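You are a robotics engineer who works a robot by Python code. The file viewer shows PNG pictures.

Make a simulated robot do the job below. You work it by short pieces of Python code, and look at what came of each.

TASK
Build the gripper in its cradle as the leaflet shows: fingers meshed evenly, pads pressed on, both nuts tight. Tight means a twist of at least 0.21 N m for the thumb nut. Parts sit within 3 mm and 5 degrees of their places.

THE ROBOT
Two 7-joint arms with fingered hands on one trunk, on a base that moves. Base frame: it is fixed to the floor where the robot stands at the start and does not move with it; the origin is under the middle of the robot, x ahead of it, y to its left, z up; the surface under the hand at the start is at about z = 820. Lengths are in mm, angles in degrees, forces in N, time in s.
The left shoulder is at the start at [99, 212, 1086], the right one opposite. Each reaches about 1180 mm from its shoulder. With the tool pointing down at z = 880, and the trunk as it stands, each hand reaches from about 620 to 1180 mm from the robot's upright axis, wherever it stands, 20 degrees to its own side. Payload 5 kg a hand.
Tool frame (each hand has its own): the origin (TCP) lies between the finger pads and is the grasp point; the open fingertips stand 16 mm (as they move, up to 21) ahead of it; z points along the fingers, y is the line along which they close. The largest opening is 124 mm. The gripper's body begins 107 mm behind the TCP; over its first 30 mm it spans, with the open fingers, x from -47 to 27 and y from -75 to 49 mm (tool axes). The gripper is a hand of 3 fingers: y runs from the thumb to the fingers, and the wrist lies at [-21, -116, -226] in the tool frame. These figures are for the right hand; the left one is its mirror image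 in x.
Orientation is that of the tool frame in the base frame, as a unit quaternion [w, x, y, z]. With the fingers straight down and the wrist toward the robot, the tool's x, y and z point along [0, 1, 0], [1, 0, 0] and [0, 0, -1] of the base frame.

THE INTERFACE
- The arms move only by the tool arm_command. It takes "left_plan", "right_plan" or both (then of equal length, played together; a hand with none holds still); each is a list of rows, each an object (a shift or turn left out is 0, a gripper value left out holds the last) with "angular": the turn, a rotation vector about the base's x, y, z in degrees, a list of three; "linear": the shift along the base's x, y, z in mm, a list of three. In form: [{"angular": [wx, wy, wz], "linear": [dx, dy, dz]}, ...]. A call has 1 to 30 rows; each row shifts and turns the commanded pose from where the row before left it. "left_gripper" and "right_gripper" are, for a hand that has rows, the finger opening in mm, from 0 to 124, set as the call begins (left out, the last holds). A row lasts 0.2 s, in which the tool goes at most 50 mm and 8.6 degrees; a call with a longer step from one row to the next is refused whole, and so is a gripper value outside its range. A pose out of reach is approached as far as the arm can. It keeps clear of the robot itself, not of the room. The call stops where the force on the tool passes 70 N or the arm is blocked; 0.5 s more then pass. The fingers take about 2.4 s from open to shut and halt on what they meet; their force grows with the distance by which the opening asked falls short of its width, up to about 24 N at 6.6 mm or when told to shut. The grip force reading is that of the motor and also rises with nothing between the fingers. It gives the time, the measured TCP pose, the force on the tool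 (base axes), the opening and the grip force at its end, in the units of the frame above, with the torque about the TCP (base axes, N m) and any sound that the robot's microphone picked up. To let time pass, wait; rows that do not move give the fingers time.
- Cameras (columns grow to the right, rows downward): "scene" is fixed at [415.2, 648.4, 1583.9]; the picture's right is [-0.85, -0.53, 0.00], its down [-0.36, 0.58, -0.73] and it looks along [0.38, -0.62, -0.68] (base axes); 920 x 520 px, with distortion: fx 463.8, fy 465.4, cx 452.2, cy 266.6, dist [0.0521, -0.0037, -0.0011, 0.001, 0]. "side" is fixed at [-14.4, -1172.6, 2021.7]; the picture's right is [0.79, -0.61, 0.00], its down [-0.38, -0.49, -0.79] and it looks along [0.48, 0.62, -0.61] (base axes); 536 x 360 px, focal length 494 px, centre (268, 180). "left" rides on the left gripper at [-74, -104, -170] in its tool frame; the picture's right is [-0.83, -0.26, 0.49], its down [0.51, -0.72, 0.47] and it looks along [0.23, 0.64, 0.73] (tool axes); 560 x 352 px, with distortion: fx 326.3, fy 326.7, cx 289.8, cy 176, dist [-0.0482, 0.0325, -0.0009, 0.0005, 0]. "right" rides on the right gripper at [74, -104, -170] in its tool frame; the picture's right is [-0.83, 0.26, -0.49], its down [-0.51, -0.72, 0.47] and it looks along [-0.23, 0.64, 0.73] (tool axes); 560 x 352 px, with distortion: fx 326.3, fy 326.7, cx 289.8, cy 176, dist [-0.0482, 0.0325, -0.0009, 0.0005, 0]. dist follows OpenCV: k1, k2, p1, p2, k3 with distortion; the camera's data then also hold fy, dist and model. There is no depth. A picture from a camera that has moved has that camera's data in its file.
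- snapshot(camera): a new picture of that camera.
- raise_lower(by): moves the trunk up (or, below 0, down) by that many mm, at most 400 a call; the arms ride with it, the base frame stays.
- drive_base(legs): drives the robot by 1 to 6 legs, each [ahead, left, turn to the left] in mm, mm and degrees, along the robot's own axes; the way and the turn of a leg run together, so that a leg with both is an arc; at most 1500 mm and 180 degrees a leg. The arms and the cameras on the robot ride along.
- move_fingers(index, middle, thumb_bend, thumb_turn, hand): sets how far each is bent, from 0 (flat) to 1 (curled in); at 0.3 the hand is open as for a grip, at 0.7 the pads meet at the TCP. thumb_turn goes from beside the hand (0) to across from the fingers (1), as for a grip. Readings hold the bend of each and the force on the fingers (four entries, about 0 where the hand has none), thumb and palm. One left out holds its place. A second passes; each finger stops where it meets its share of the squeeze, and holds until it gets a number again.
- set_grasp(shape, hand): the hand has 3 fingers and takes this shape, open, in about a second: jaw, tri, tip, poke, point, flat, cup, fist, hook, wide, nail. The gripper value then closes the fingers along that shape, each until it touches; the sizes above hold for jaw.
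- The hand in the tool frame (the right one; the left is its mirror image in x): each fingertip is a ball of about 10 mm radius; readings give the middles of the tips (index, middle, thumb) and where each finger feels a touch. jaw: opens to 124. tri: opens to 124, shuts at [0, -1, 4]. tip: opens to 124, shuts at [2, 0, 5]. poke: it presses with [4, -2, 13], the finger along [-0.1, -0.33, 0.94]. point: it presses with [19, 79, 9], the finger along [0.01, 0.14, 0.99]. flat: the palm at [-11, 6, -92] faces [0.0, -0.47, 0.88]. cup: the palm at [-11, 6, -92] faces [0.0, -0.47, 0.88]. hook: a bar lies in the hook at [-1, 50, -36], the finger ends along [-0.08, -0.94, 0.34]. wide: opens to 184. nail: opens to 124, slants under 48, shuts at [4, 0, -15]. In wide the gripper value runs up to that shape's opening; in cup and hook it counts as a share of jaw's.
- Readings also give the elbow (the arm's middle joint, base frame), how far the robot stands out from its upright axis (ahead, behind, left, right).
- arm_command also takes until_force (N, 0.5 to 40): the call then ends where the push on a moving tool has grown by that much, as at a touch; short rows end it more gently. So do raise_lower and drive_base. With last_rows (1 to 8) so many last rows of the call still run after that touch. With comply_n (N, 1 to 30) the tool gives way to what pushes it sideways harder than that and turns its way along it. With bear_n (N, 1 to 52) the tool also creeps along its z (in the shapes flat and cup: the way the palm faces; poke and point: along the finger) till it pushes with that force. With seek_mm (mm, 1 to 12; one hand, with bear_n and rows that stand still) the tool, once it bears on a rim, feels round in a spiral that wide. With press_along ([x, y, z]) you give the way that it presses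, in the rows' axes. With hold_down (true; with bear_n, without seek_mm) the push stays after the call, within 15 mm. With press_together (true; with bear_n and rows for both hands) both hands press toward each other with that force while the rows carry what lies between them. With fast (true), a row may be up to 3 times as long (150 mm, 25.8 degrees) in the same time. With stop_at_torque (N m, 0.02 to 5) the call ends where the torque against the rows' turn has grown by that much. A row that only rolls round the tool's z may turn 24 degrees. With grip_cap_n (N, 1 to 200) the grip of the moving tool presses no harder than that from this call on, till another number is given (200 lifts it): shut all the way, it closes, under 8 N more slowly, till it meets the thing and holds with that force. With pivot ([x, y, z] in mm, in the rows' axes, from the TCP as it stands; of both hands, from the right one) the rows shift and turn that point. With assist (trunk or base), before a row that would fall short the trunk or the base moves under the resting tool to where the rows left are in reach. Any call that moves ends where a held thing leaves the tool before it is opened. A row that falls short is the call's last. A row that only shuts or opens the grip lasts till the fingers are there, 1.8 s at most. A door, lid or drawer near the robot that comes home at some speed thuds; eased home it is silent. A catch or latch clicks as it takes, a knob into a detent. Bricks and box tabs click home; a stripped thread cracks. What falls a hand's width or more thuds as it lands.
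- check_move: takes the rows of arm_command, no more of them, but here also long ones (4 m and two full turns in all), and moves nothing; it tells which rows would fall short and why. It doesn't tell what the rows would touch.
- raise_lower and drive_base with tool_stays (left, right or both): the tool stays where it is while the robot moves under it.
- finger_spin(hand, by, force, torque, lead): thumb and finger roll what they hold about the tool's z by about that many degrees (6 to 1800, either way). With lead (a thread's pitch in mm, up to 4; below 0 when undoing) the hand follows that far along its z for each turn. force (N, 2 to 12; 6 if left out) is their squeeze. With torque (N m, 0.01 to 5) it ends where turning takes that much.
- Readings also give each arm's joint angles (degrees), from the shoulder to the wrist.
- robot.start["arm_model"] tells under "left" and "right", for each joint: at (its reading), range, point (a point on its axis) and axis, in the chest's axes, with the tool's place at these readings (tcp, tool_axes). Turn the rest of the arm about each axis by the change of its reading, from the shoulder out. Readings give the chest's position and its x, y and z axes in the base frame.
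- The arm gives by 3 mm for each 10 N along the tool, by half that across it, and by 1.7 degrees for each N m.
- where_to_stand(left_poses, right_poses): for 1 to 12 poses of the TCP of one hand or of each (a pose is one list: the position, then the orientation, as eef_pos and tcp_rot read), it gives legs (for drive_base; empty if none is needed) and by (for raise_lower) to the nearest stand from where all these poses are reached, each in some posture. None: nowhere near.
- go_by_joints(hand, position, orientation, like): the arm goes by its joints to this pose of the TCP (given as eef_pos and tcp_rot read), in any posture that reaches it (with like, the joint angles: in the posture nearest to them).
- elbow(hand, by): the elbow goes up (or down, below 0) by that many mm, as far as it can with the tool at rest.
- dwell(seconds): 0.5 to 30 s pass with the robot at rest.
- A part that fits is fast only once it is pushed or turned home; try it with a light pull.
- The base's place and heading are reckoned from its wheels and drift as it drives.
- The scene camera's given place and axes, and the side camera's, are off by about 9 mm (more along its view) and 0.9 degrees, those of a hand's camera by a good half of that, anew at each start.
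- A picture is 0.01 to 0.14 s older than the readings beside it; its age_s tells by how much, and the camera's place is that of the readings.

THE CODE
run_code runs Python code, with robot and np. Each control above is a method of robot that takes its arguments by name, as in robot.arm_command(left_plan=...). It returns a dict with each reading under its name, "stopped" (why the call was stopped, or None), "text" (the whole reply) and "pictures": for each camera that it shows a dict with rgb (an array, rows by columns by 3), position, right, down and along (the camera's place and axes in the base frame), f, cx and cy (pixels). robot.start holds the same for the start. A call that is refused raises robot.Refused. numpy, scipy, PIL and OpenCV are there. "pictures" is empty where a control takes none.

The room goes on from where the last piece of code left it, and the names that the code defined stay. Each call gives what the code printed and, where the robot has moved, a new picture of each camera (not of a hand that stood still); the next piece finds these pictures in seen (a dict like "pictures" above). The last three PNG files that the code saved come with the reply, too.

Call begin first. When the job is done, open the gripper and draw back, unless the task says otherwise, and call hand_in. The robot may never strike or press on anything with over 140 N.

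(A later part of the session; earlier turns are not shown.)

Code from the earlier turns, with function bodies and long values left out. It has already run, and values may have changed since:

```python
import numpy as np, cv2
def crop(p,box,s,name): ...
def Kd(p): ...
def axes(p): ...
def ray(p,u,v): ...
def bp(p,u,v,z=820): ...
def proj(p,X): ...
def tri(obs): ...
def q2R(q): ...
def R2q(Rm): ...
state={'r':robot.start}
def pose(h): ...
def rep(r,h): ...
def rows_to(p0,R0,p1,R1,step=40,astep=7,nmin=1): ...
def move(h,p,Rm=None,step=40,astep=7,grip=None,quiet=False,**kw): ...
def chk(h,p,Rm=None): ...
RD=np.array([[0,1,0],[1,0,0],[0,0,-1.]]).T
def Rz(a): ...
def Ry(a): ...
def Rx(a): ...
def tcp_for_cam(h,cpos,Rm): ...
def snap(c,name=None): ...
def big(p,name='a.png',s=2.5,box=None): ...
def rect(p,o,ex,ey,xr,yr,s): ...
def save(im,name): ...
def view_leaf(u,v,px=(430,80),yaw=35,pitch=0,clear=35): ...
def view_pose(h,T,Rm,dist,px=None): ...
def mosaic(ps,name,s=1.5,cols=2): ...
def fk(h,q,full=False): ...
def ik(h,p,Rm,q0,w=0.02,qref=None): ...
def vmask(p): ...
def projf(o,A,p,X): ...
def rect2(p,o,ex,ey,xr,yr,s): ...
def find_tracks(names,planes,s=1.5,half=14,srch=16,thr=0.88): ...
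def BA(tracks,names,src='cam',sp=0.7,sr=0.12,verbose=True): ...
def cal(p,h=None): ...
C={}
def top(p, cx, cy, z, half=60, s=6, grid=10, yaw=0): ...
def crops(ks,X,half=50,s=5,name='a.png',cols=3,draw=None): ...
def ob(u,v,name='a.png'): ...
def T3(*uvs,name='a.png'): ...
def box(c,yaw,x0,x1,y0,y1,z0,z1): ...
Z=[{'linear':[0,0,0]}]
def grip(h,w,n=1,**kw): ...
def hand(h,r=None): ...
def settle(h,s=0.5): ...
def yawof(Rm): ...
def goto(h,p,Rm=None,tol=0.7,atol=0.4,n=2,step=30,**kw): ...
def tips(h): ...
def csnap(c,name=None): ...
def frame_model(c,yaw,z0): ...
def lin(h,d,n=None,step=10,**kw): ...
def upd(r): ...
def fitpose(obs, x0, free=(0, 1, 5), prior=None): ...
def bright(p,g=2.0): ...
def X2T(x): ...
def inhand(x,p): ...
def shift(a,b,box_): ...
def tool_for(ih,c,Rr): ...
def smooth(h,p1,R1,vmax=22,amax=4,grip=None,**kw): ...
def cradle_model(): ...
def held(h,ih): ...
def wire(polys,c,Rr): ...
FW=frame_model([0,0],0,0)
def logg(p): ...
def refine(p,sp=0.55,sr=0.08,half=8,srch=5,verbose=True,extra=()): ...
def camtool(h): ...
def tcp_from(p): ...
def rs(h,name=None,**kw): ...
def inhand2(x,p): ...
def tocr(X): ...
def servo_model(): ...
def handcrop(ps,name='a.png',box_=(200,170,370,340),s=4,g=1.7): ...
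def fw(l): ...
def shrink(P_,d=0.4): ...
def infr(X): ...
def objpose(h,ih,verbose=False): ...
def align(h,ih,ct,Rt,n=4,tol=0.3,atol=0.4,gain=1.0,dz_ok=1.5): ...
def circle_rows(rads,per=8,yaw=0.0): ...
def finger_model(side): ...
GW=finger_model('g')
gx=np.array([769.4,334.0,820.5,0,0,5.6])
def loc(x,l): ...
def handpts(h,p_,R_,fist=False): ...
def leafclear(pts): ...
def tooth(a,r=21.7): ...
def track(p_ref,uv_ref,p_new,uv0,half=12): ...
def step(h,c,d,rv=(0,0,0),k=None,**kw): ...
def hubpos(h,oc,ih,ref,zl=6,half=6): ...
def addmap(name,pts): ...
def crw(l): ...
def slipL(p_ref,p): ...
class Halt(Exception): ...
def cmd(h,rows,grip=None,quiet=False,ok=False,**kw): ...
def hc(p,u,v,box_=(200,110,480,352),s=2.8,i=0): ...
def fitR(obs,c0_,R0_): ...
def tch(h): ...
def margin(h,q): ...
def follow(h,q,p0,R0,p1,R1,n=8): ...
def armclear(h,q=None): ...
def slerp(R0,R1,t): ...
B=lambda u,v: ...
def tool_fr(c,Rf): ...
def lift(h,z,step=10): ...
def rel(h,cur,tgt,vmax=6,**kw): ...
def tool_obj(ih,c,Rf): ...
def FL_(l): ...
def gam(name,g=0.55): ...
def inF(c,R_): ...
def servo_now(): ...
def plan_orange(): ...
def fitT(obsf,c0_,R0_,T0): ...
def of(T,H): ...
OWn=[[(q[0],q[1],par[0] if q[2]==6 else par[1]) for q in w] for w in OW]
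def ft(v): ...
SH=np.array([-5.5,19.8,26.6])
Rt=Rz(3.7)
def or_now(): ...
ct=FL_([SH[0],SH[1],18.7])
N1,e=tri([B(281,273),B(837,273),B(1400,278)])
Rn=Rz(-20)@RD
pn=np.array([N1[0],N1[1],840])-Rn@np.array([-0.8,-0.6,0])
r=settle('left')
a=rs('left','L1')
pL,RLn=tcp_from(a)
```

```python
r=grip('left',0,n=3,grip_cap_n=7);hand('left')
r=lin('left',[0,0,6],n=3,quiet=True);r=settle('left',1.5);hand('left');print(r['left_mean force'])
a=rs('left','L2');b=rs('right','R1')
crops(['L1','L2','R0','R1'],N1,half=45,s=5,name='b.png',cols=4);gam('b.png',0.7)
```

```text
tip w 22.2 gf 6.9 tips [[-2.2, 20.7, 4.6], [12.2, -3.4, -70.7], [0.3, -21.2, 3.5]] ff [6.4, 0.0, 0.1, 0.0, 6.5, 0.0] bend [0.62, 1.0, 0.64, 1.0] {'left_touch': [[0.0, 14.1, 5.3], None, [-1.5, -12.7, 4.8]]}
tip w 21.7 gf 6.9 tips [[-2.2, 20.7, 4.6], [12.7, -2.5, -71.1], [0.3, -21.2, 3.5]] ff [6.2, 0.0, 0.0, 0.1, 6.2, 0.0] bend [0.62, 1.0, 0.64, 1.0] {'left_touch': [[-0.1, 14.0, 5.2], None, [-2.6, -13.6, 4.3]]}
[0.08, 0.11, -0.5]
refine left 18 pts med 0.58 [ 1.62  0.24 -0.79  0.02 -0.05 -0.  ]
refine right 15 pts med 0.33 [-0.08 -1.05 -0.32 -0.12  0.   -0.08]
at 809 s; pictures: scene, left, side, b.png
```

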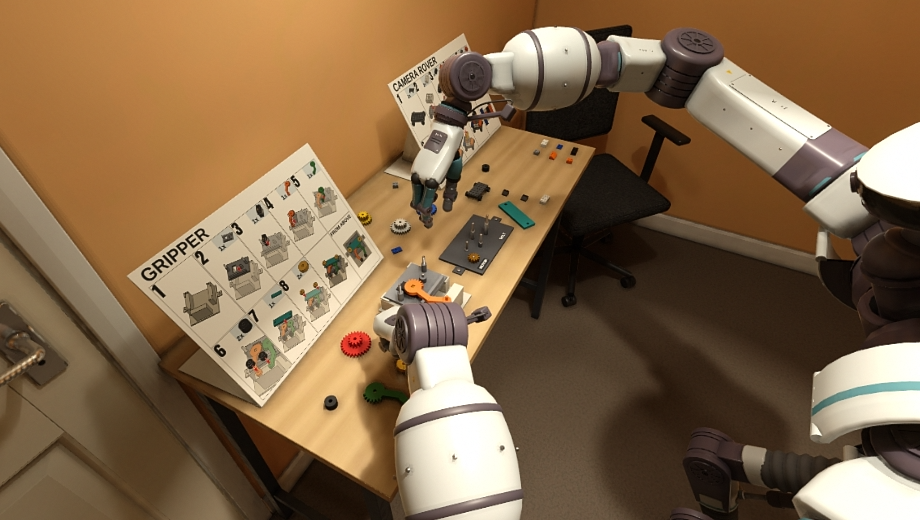

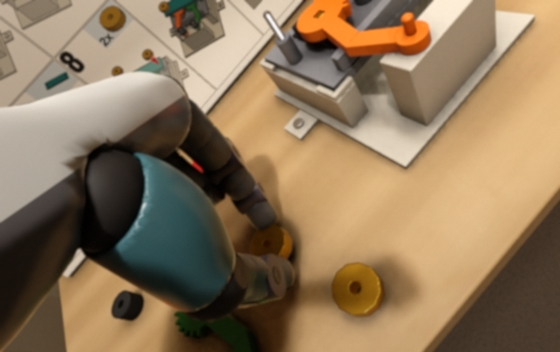

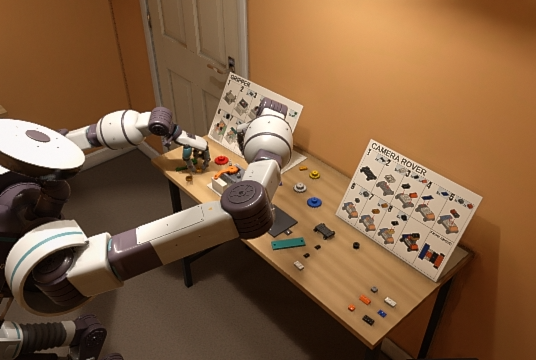

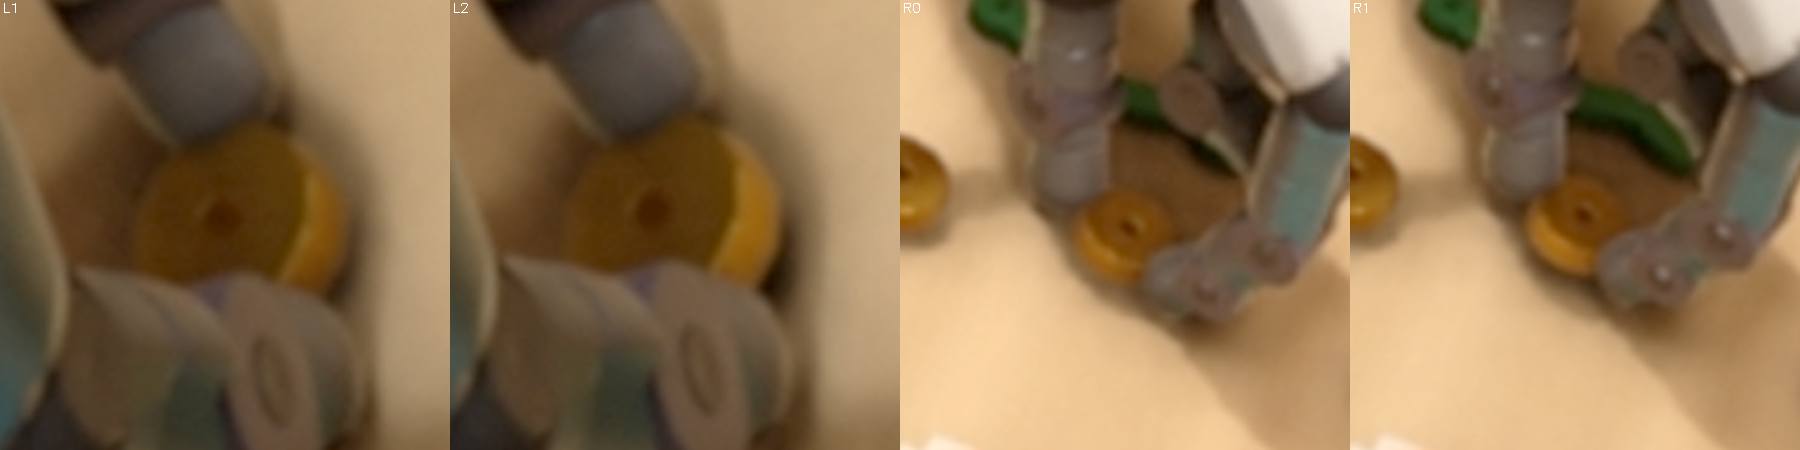

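```python
z=pose('left')[0][2]
smooth('left',[776,221,z],Rz(-5)@RD,vmax=6,amax=2,quiet=True,until_force=2)
for i in range(7):
    r=lin('left',[0,0,-1.3],n=1,quiet=True);r=settle('left')
    if r['left_mean force'][2]>0.5: break
print(pose('left')[0],r['left_mean force'])
r=lin('left',[0,0,0.6],n=1,quiet=True)
r=grip('left',36,n=3,ok=True);hand('left')
lift('left',860,step=5);lift('left',930,step=10)
smooth('left',[780,390,930],Rz(-40)@RD,vmax=12,amax=3,quiet=True);settle('left')
a=rs('left','L0');b=rs('right','R0')
cG=np.array(gx[:3]);RG=Rz(gx[5])
GW8=[[(q[0],q[1],8 if q[2]==6 else 18) for q in w] for w in GW]
crops(['L0','R0'],cG+RG@[-33,0,8],half=75,s=5,name='b.png',cols=3,draw=wire(GW8,cG,RG))
```

```text
[776.2 220.9 837.2] [0.05, -0.01, 2.18]
tip w 33.2 gf 0.0 tips [[-1.1, 27.2, 3.9], [13.7, -4.8, -57.7], [-0.1, -27.2, 3.3]] ff [1.3, 0.1, 0.0, 0.0, 0.1, 0.0] bend [0.58, 0.94, 0.59, 1.0] {'left_touch': [[-5.3, 28.4, 16.8], None, None]}
refine left 43 pts med 0.36 [-0.45 -0.25  0.07 -0.04 -0.03 -0.  ]
refine right 15 pts med 0.52 [ 0.03 -0.8  -0.35 -0.12  0.01 -0.07]
at 827 s; pictures: scene, left, side, b.png
```

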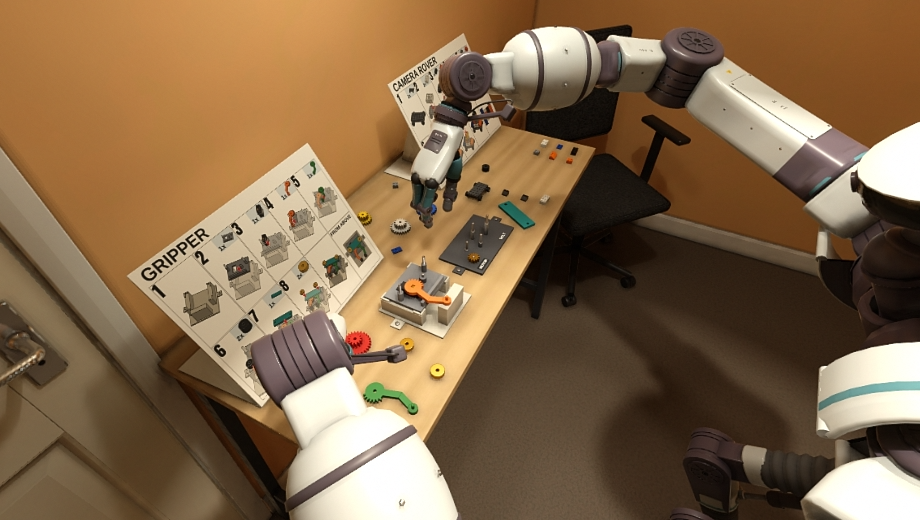

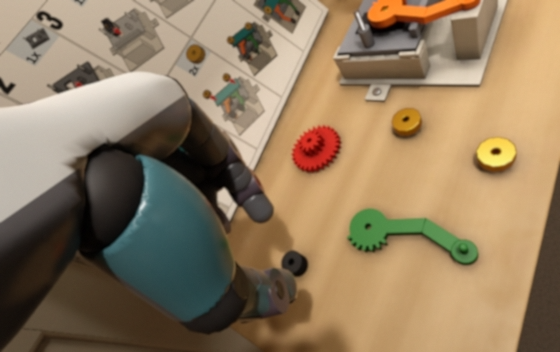

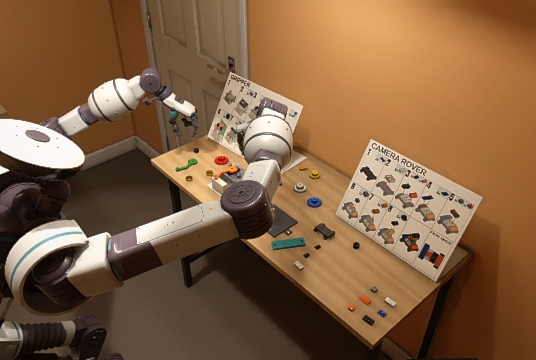

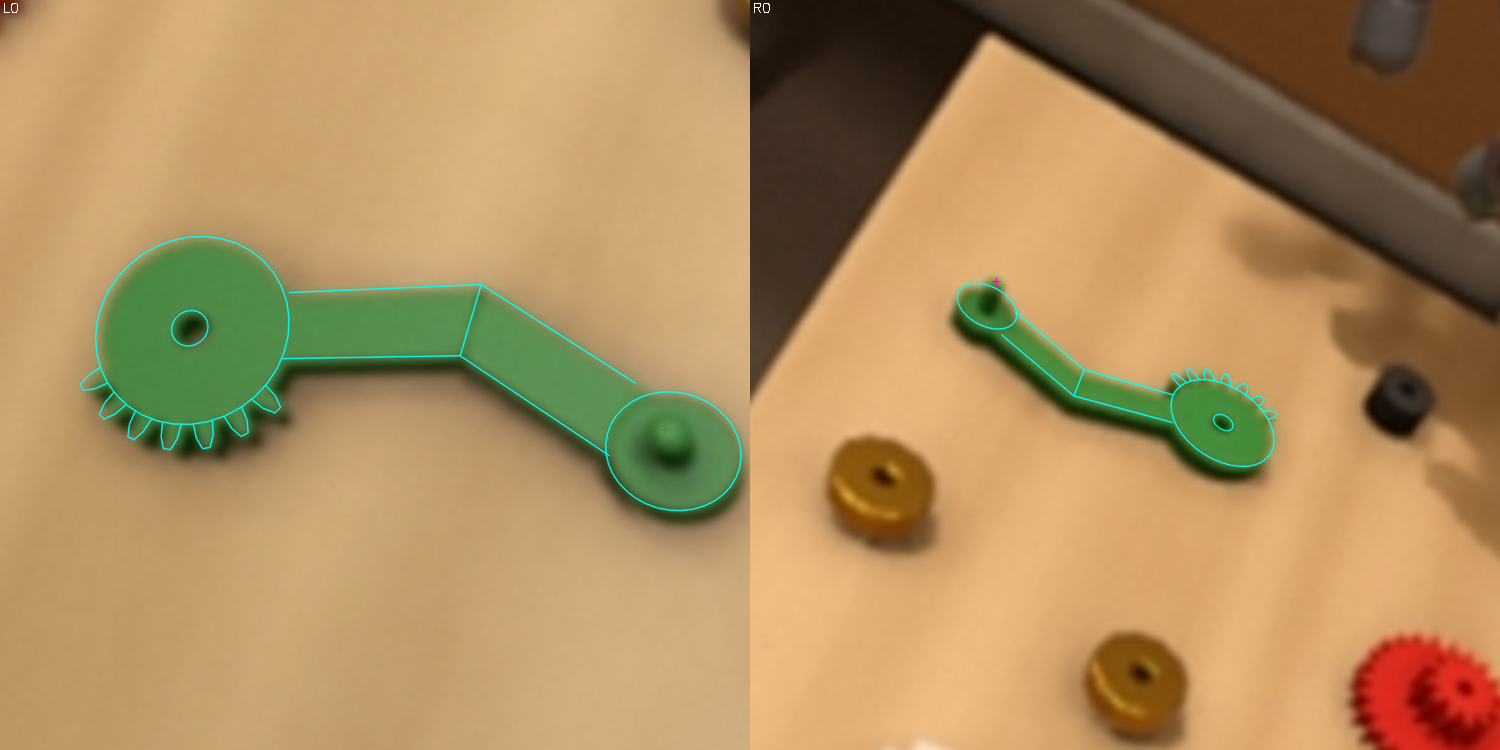

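```python
smooth('left',[790,520,1000],Rz(-60)@RD,vmax=15,amax=4,quiet=True)
r=upd(robot.set_grasp(shape='fist',hand='left'))
RRg=Rz(gx[5]+105.8)@RD
cg=cG+RG@np.array([-29,-8.3,0])+[0,0.3,0]
pg=np.array([cg[0],cg[1],815.5])-RRg@np.array([3.6,-0.7,0]);print(pg)
r=upd(robot.set_grasp(shape='nail',hand='right'));r=grip('right',24,n=2,grip_cap_n=5);hand('right')
q,m,e=follow('right',np.array(state['r']['right_joint angles']),*pose('right'),pg,RRg);print(q.round(),m,e)
chk('right',pg+[0,0,130],RRg)
smooth('right',pg+[0,0,160],RRg,vmax=20,amax=4,quiet=True)
chk('right',pg,RRg)
smooth('right',pg+[0,0,35],RRg,vmax=12,amax=4,quiet=True,until_force=2);settle('right')
print(armclear('right'),state['r']['right_joint angles'])
a=rs('left','L0');b=rs('right','R0')
crops(['L0','R0'],cG+RG@[-33,0,8],half=75,s=5,name='b.png',cols=3,draw=wire(GW8,cG,RG))
```

```text
[744.4 325.2 815.5]
nail w 24.6 gf 0.1 tips [[5.1, 23.2, -14.0], [-13.2, -4.9, -56.4], [2.8, -22.6, -16.8]] ff [0.0, 0.1, 0.0, 0.1, 0.0, 0.0] bend [0.72, 0.93, 0.5, 1.0] {}
[127.  -3. -98.  60. 126. -61. -58.] 19.76428062059743 0.0015011328892994581
every row is in reach
right fingertips at the last pose, as now bent (base frame): [[731.0, 343.0, 959.0], [757.0, 325.0, 1002.0], [749.0, 302.0, 962.0]]
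every row is in reach
right fingertips at the last pose, as now bent (base frame): [[731.0, 344.0, 831.0], [757.0, 327.0, 873.0], [750.0, 303.0, 832.0]]
(np.float64(257.0), array([ 575., -152., 1097.]), array([ 805.,  225., 1077.]), np.float64(865.0)) [127.5, -2.8, -94.0, 60.6, 123.2, -63.8, -56.1]
refine left 45 pts med 0.3 [ 0.07 -0.6   0.04 -0.03  0.04  0.01]
refine: few points 0
at 847 s; pictures: scene, right, left, side, b.png
```

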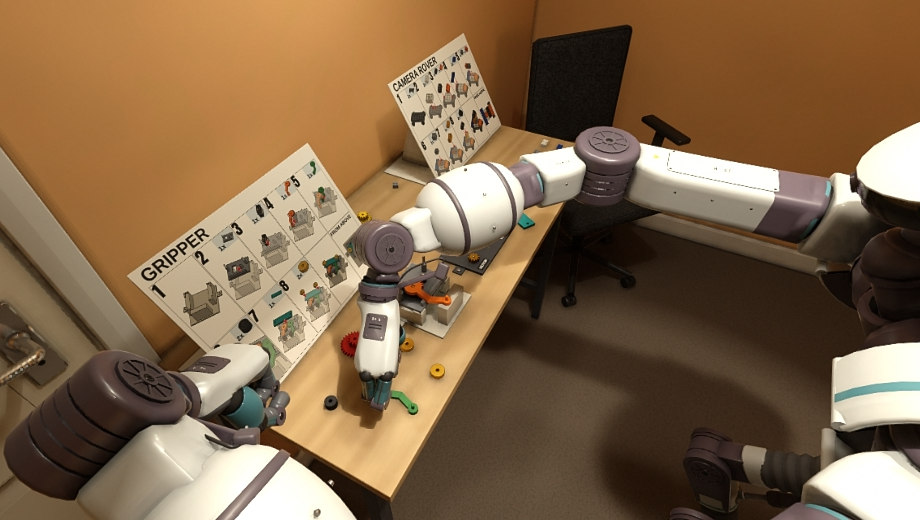

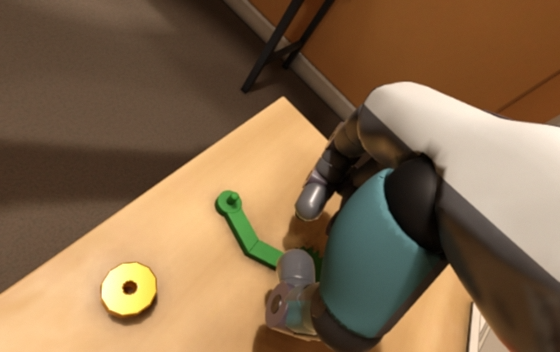

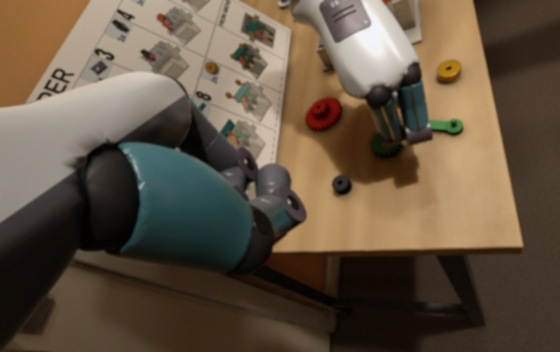

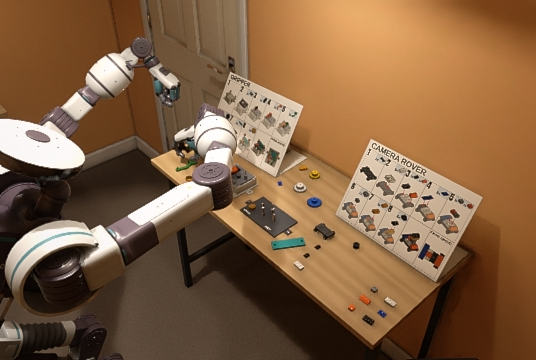

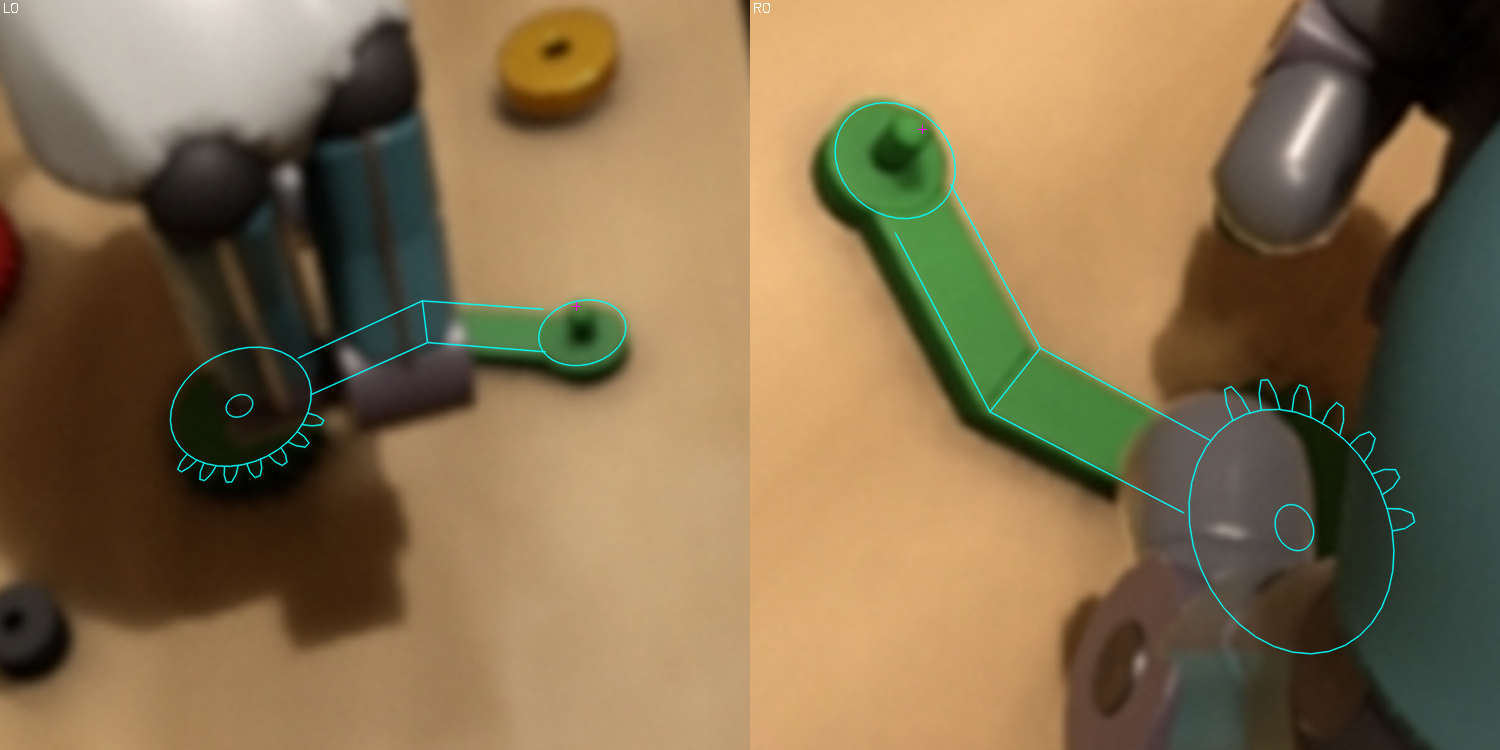

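```python
oG=[((-45.2,-19.2,8),B(988,412)),((-45.2,-6.6,8),B(1031,346)),((-78,0,8),B(886,158))]
d=np.mean([bp(p,u,v,828.5)-(cG+RG@np.array(l)) for l,(p,u,v) in oG],axis=0);print(d)
pR,RRn=pose('right')
rel('right',(pR,RRn),(pg+d*[1,1,0]+[0,0,4],RRg),vmax=4,until_force=1.5)
b=csnap('right','R0');print(pose('right')[0]-pg,tch('right'))
for i in range(6):
    r=lin('right',[0,0,-1.2],n=1,quiet=True);r=settle('right');print(pose('right')[0],r['right_mean force'],tch('right'))
    if r['right_mean force'][2]>0.8: break
b=csnap('right','R0');a=rs('left','L0')
crops(['L0','R0'],cG+RG@[-33,0,8],half=75,s=5,name='b.png',cols=3,draw=wire(GW8,cG,RG))
```

```text
[-0.7 -0.7  0. ]
[-0.2 -0.6  4.4] None
[744.7 324.7 819.9] [-0.19, 0.13, 0.09] None
[743.  324.5 817.8] [-0.26, 0.16, -0.12] None
[744.9 324.4 818. ] [0.29, -0.16, -0.18] None
[744.2 324.4 816.5] [0.04, 0.34, -0.21] None
[743.  325.2 815.9] [0.2, 0.44, 1.0] [[10.0, 16.2, -5.2], None, None]
refine left 48 pts med 0.34 [-0.04 -0.31  0.08 -0.03  0.04  0.  ]
at 854 s; pictures: scene, right, side, b.png
```

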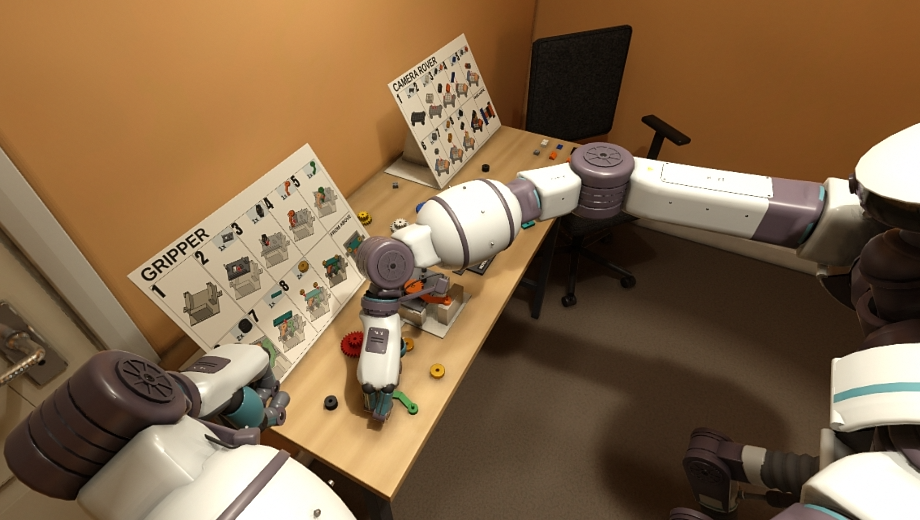

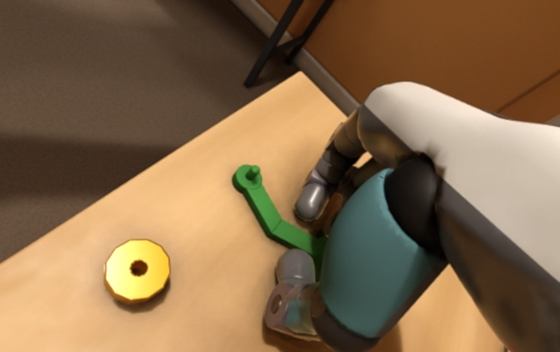

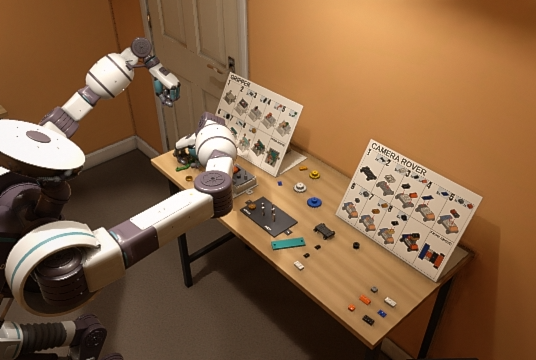

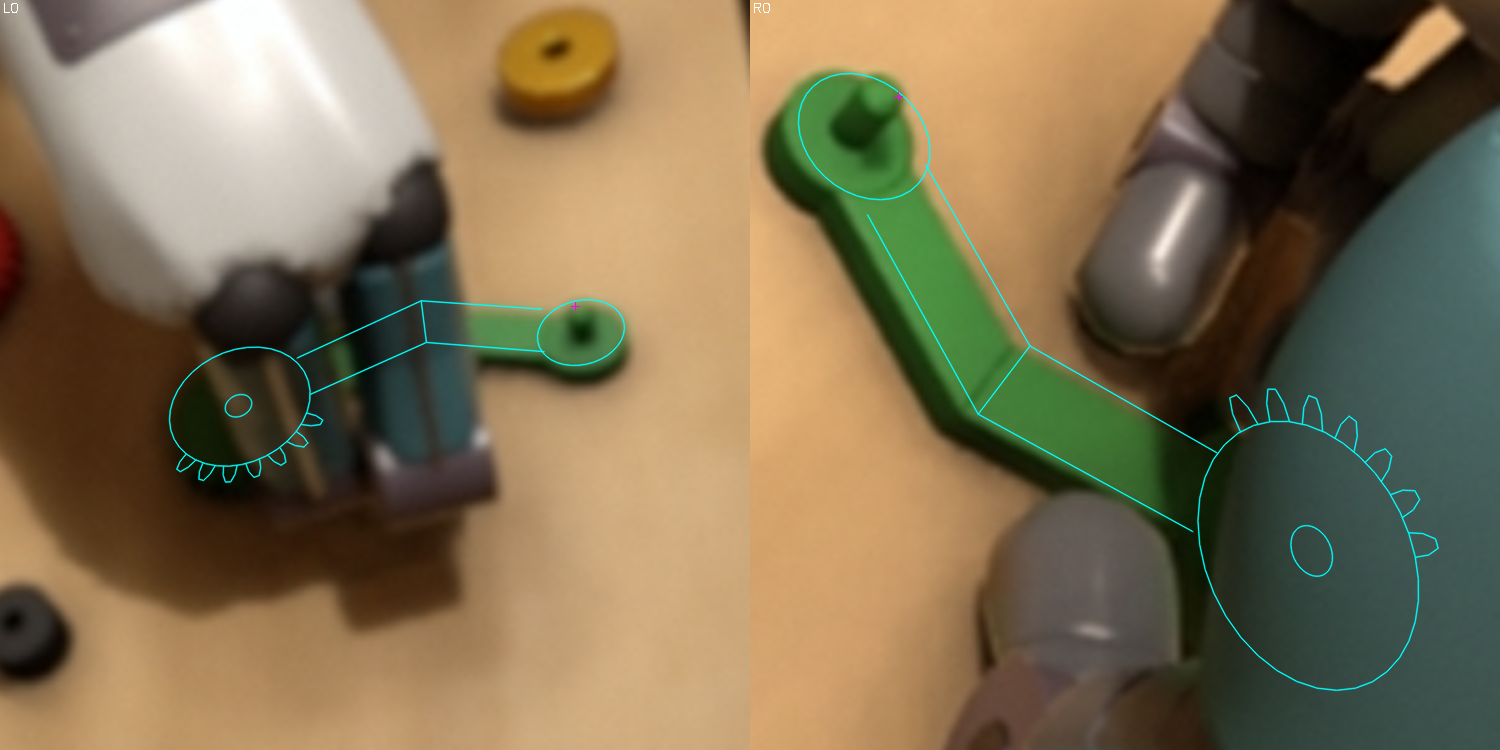

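```python
r=cmd('right',Z*3,bear_n=3);hand('right')
r=cmd('right',Z*4,grip=0,bear_n=3,grip_cap_n=5);hand('right')
r=lin('right',[0,0,5],n=3,quiet=True);r=settle('right');hand('right')
b=csnap('right','R1')
r=lin('right',[0,0,15],n=4,quiet=True);r=settle('right',1);hand('right');print(r['right_mean force'])
b=csnap('right','R2');a=rs('left','L0')
mosaic([cv2.resize(C[k]['rgb'][140:330,200:390],None,fx=3,fy=3,interpolation=cv2.INTER_CUBIC) for k in('R0','R1','R2')],'b.png',1,3)
```

```text
t 854.9 stop None pos [742.9 325.2 816. ] F [-0.5 -0.2  2. ] T [0.04, 0.04, -0.04] w 24.6 gf 0.2 
nail w 24.6 gf 0.2 tips [[4.9, 21.3, -15.4], [-13.2, -4.9, -56.4], [2.8, -22.6, -16.8]] ff [2.4, 0.0, 0.0, 0.0, 0.0, 0.0] bend [0.72, 0.93, 0.5, 1.0] {'right_touch': [[10.3, 15.8, -4.4], None, None]}
t 857.1 stop None pos [743.  324.7 815.9] F [0.2 0.1 3. ] T [-0.01, 0.04, -0.02] w 6.4 gf 4.9 
nail w 6.4 gf 4.9 tips [[5.9, 11.6, -14.4], [-12.1, -4.1, -67.6], [2.8, -15.3, -15.6]] ff [6.2, 0.0, 0.0, 0.0, 5.2, 0.1] bend [0.74, 0.99, 0.5, 1.0] {'right_touch': [[4.9, 4.1, -9.9], None, [3.1, -7.6, -12.9]]}
nail w 5.4 gf 5.5 tips [[5.9, 11.6, -14.4], [-11.7, -3.0, -68.5], [1.6, -15.8, -15.3]] ff [3.8, 0.1, 0.0, 0.1, 3.7, 0.1] bend [0.74, 1.0, 0.5, 1.0] {'right_touch': [[4.8, 4.2, -9.4], None, [3.9, -7.9, -12.5]]}
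nail w 6.2 gf 4.2 tips [[5.9, 11.6, -14.4], [-11.7, -3.0, -68.5], [3.5, -16.5, -15.9]] ff [3.7, 0.0, 0.0, 0.0, 3.7, 0.0] bend [0.74, 1.0, 0.5, 1.0] {'right_touch': [[5.4, 3.6, -11.1], None, [4.8, -7.7, -12.0]]}
[-0.05, -0.1, -0.52]
refine left 35 pts med 0.26 [ 0.02 -0.47  0.03 -0.01  0.01 -0.  ]
at 861 s; pictures: scene, right, side, b.png
```

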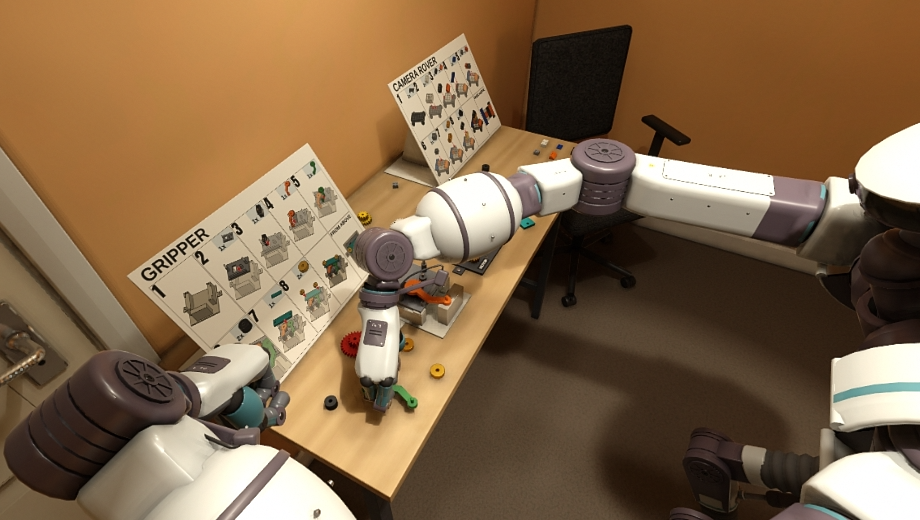

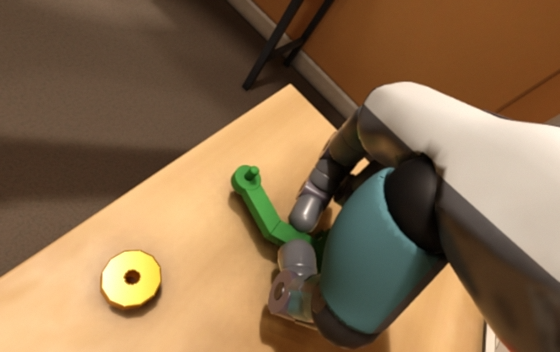

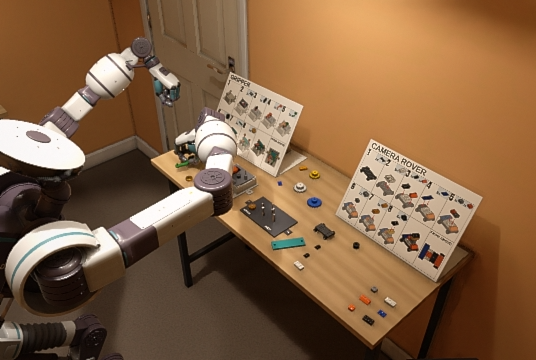

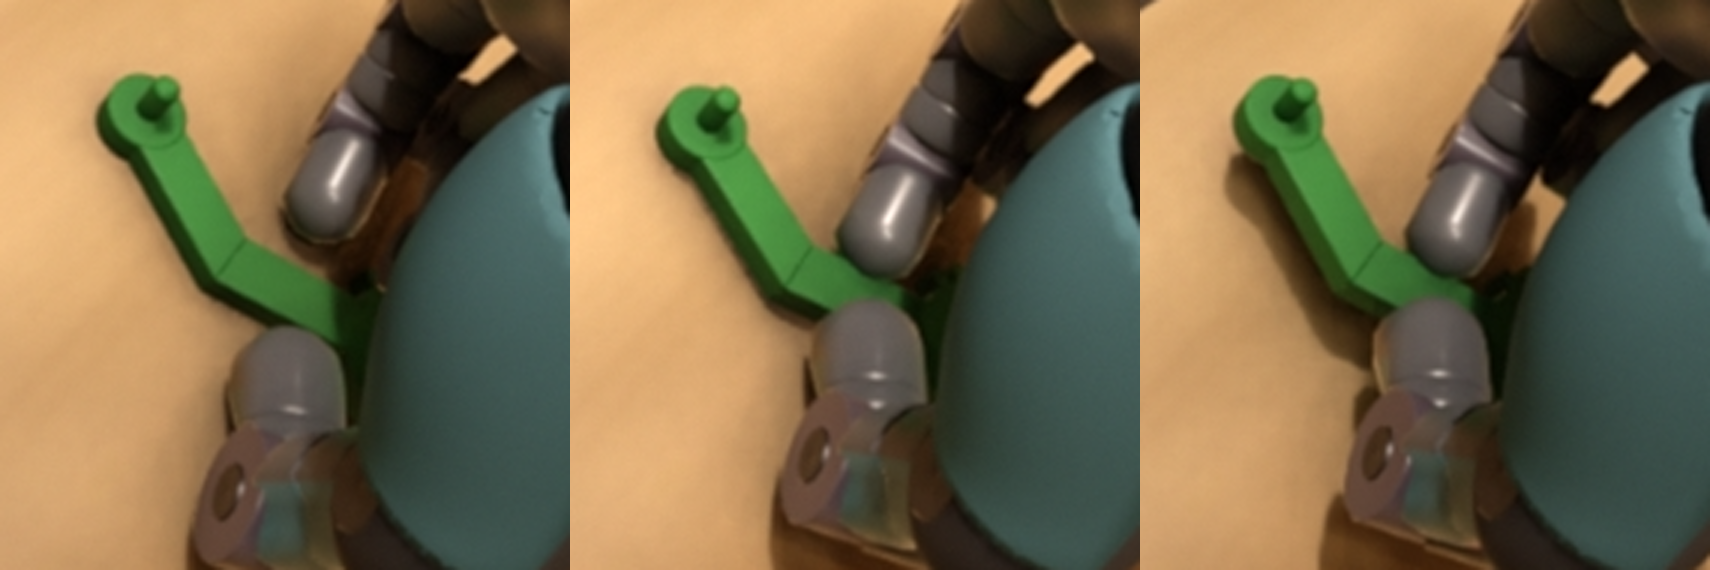

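```python
r=settle('right',3);hand('right');b=csnap('right','R3')
uv=np.array([246.,179.]);print(track(C['R2'],uv,C['R3'],uv,half=10)[0]-uv, track(C['R1'],uv,C['R2'],uv,half=10)[0]-uv)
a=rs('left','L0');pR,RRn=pose('right')
IGc,IGR=RRg.T@(cG-(pg+d*[1,1,0])),RRg.T@RG
crops(['L0','R3'],pR+RRn@IGc+RG@[-33,0,8],half=75,s=5,name='b.png',cols=3,draw=wire(GW8,pR+RRn@IGc,RRn@IGR));gam('b.png',0.7)
```

```text
nail w 6.2 gf 5.0 tips [[5.9, 11.6, -14.4], [-11.7, -3.0, -68.5], [3.5, -16.5, -15.9]] ff [3.7, 0.1, 0.0, 0.1, 3.6, 0.1] bend [0.74, 1.0, 0.5, 1.0] {'right_touch': [[5.9, 4.1, -10.5], None, [4.3, -7.9, -11.3]]}
[0. 0.] [ 2.2 -3.1]
refine left 35 pts med 0.26 [ 0.02 -0.47  0.02 -0.01  0.01 -0.  ]
at 864 s; pictures: scene, side, b.png
```

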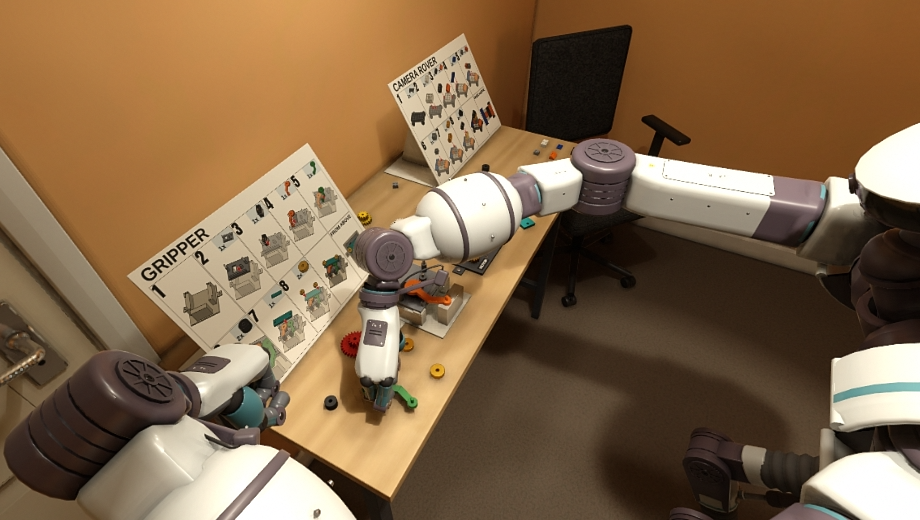

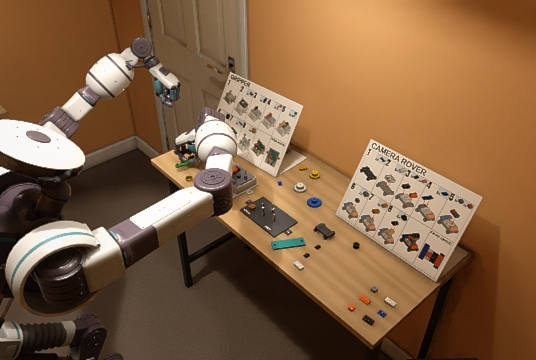

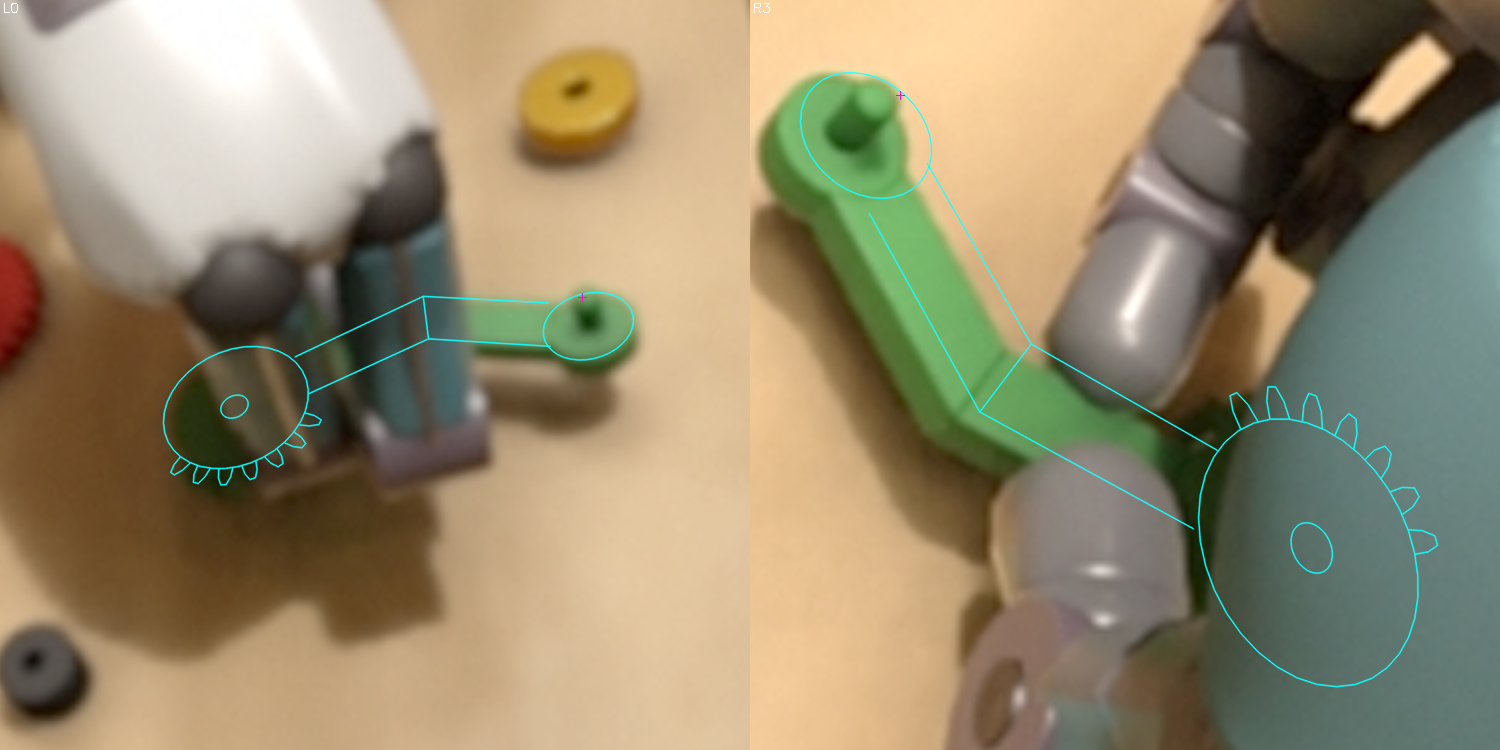

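```python
PIN=np.array([-5.8,-20,26.7])
r=lin('right',[0,0,100],step=8,quiet=True);print(tch('right'),pose('right')[0])
pT,RT=tool_obj((IGc,IGR),FL_([PIN[0],PIN[1],80]),Rz(3.7));print(pT)
if pose('right')[0][2]<925: raise Halt('low')
smooth('right',pT,RT,vmax=12,amax=3,quiet=True);print(tch('right'),state['r']['right_joint angles'])
Rv=Rz(-85)@Ry(-3)@RD;pv=np.array([912,235,925.]);print(leafclear(handpts('left',pv,Rv,True)))
chk('left',pv,Rv)
smooth('left',[880,330,1000],Rv,vmax=15,amax=4,quiet=True)
smooth('left',pv,Rv,vmax=12,amax=4,quiet=True,until_force=3);settle('left');print(state['r']['left_joint angles'])
pT,RT=tool_obj((IGc,IGR),FL_([PIN[0],PIN[1],45]),Rz(3.7))
smooth('right',pT,RT,vmax=6,amax=3,quiet=True,until_force=1.5);settle('right');print(tch('right'))
a=rs('left','L0');b=rs('right','R0');pR,RRn=tcp_from(b);cGn,RGn=pR+RRn@IGc,RRn@IGR
crops(['L0','R0'],cGn+RGn@[-33,0,0],half=80,s=5,name='b.png',cols=3,draw=wire(GW8,cGn,RGn));gam('b.png',0.7)
```

```text
[[5.4, 4.1, -10.9], None, [4.1, -7.9, -12.2]] [744.3 324.4 933.7]
[801.3  79.5 931.5]
[[4.8, 3.9, -11.7], None, [2.8, -7.5, -11.9]] [130.0, 20.4, -87.4, 71.7, 124.1, -75.5, -60.7]
50.18355143383201
every row is in reach
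left fingertips at the last pose, as now bent (base frame): [[901.0, 244.0, 993.0], [924.0, 248.0, 993.0], [886.0, 214.0, 948.0]]
[109.9, 30.9, -42.9, 58.1, 93.0, -95.9, -61.1]
[[4.6, 4.3, -10.8], None, [2.5, -8.4, -12.2]]
refine left 21 pts med 0.26 [ 0.09 -0.3   0.44 -0.06 -0.03 -0.02]
refine right 9 pts med 0.39 [ 0.58  0.25 -0.17  0.01 -0.02 -0.07]
at 887 s; pictures: scene, right, left, side, b.png
```

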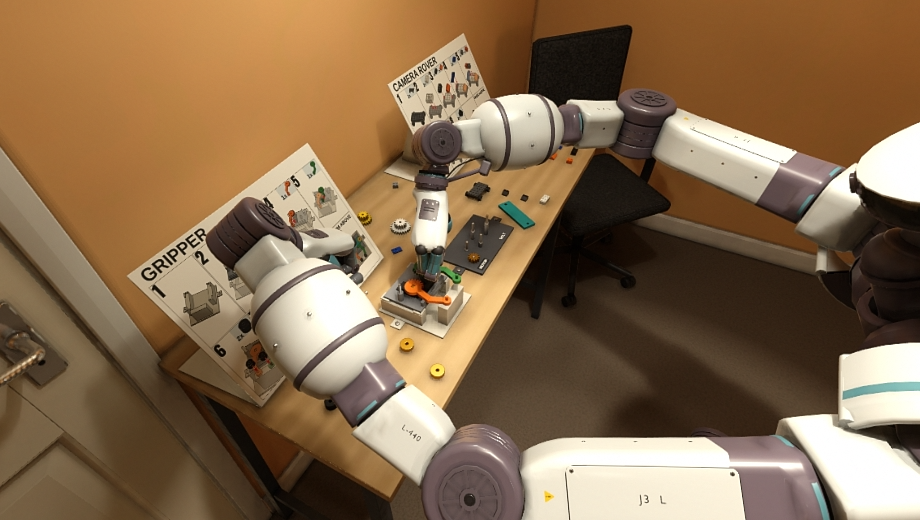

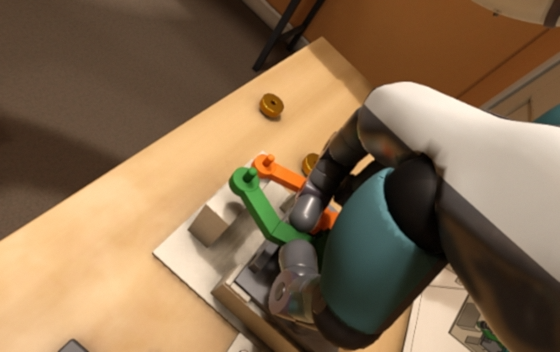

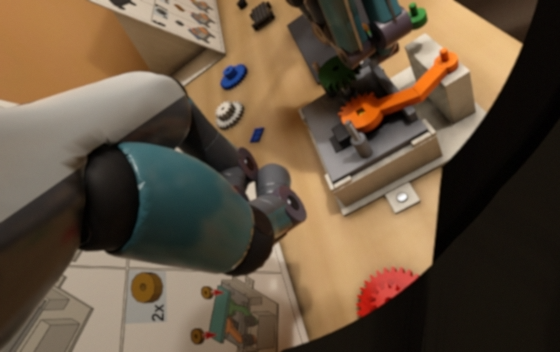

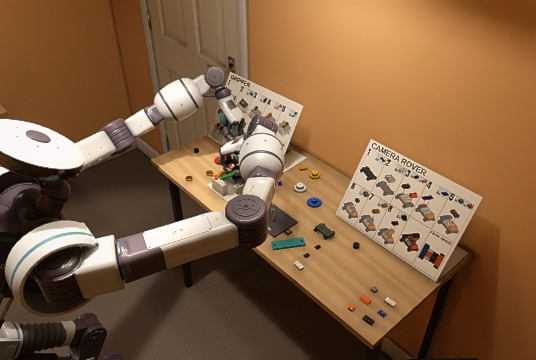

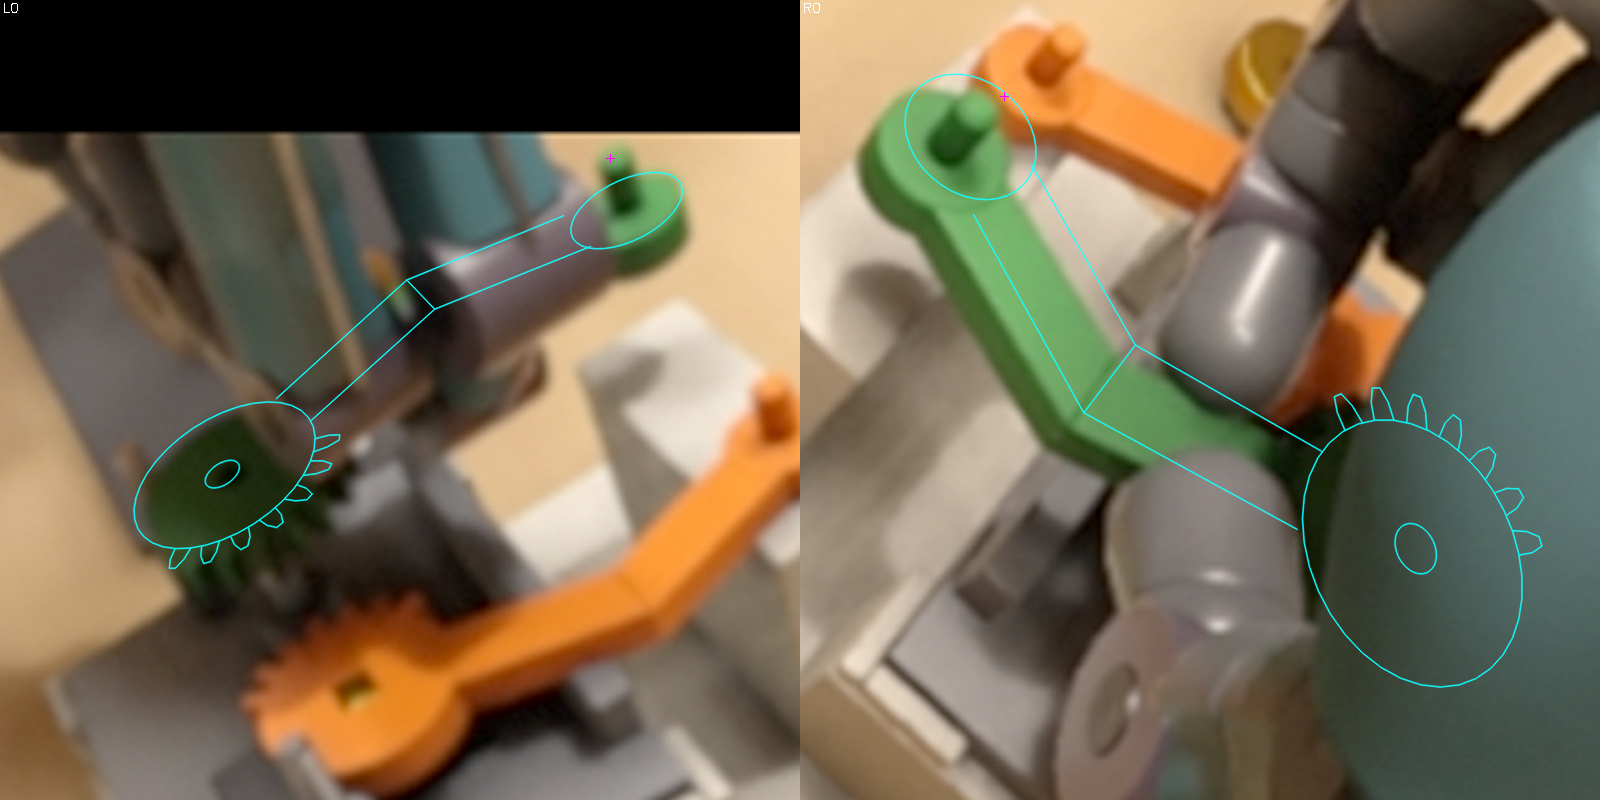

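```python
r=upd(robot.elbow(hand='left',by=100));print(r['stopped'],r['left_joint angles'])
smooth('left',[905,215,925],Rz(-85)@Ry(-8)@RD,vmax=6,amax=2,quiet=True,until_force=3);settle('left')
def avgsnap(h,name,n=4):
    q=rs(h,name);ims=[q['rgb'].astype(float)]+[snap(h)['rgb'].astype(float) for i in range(n-1)]
    q['rgb']=np.mean(ims,0).round().astype(np.uint8);return q
a=avgsnap('left','L0');b=avgsnap('right','R0')
crops(['L0','R0'],cGn+RGn@[-33,0,0],half=80,s=5,name='b.png',cols=3);gam('b.png',0.55)
crops(['L0'],cGn+RGn@[0,5,0],half=45,s=10,name='a.png',cols=3);gam('a.png',0.45)
```

```text
None [127.6, 38.2, -84.5, 58.1, 124.0, -79.2, -66.7]
refine left 17 pts med 0.47 [ 0.83 -0.87  0.31  0.02 -0.08  0.08]
refine right 9 pts med 0.41 [ 0.59  0.25 -0.11  0.01 -0.03 -0.06]
at 891 s; pictures: scene, left, side, b.png, a.png
```

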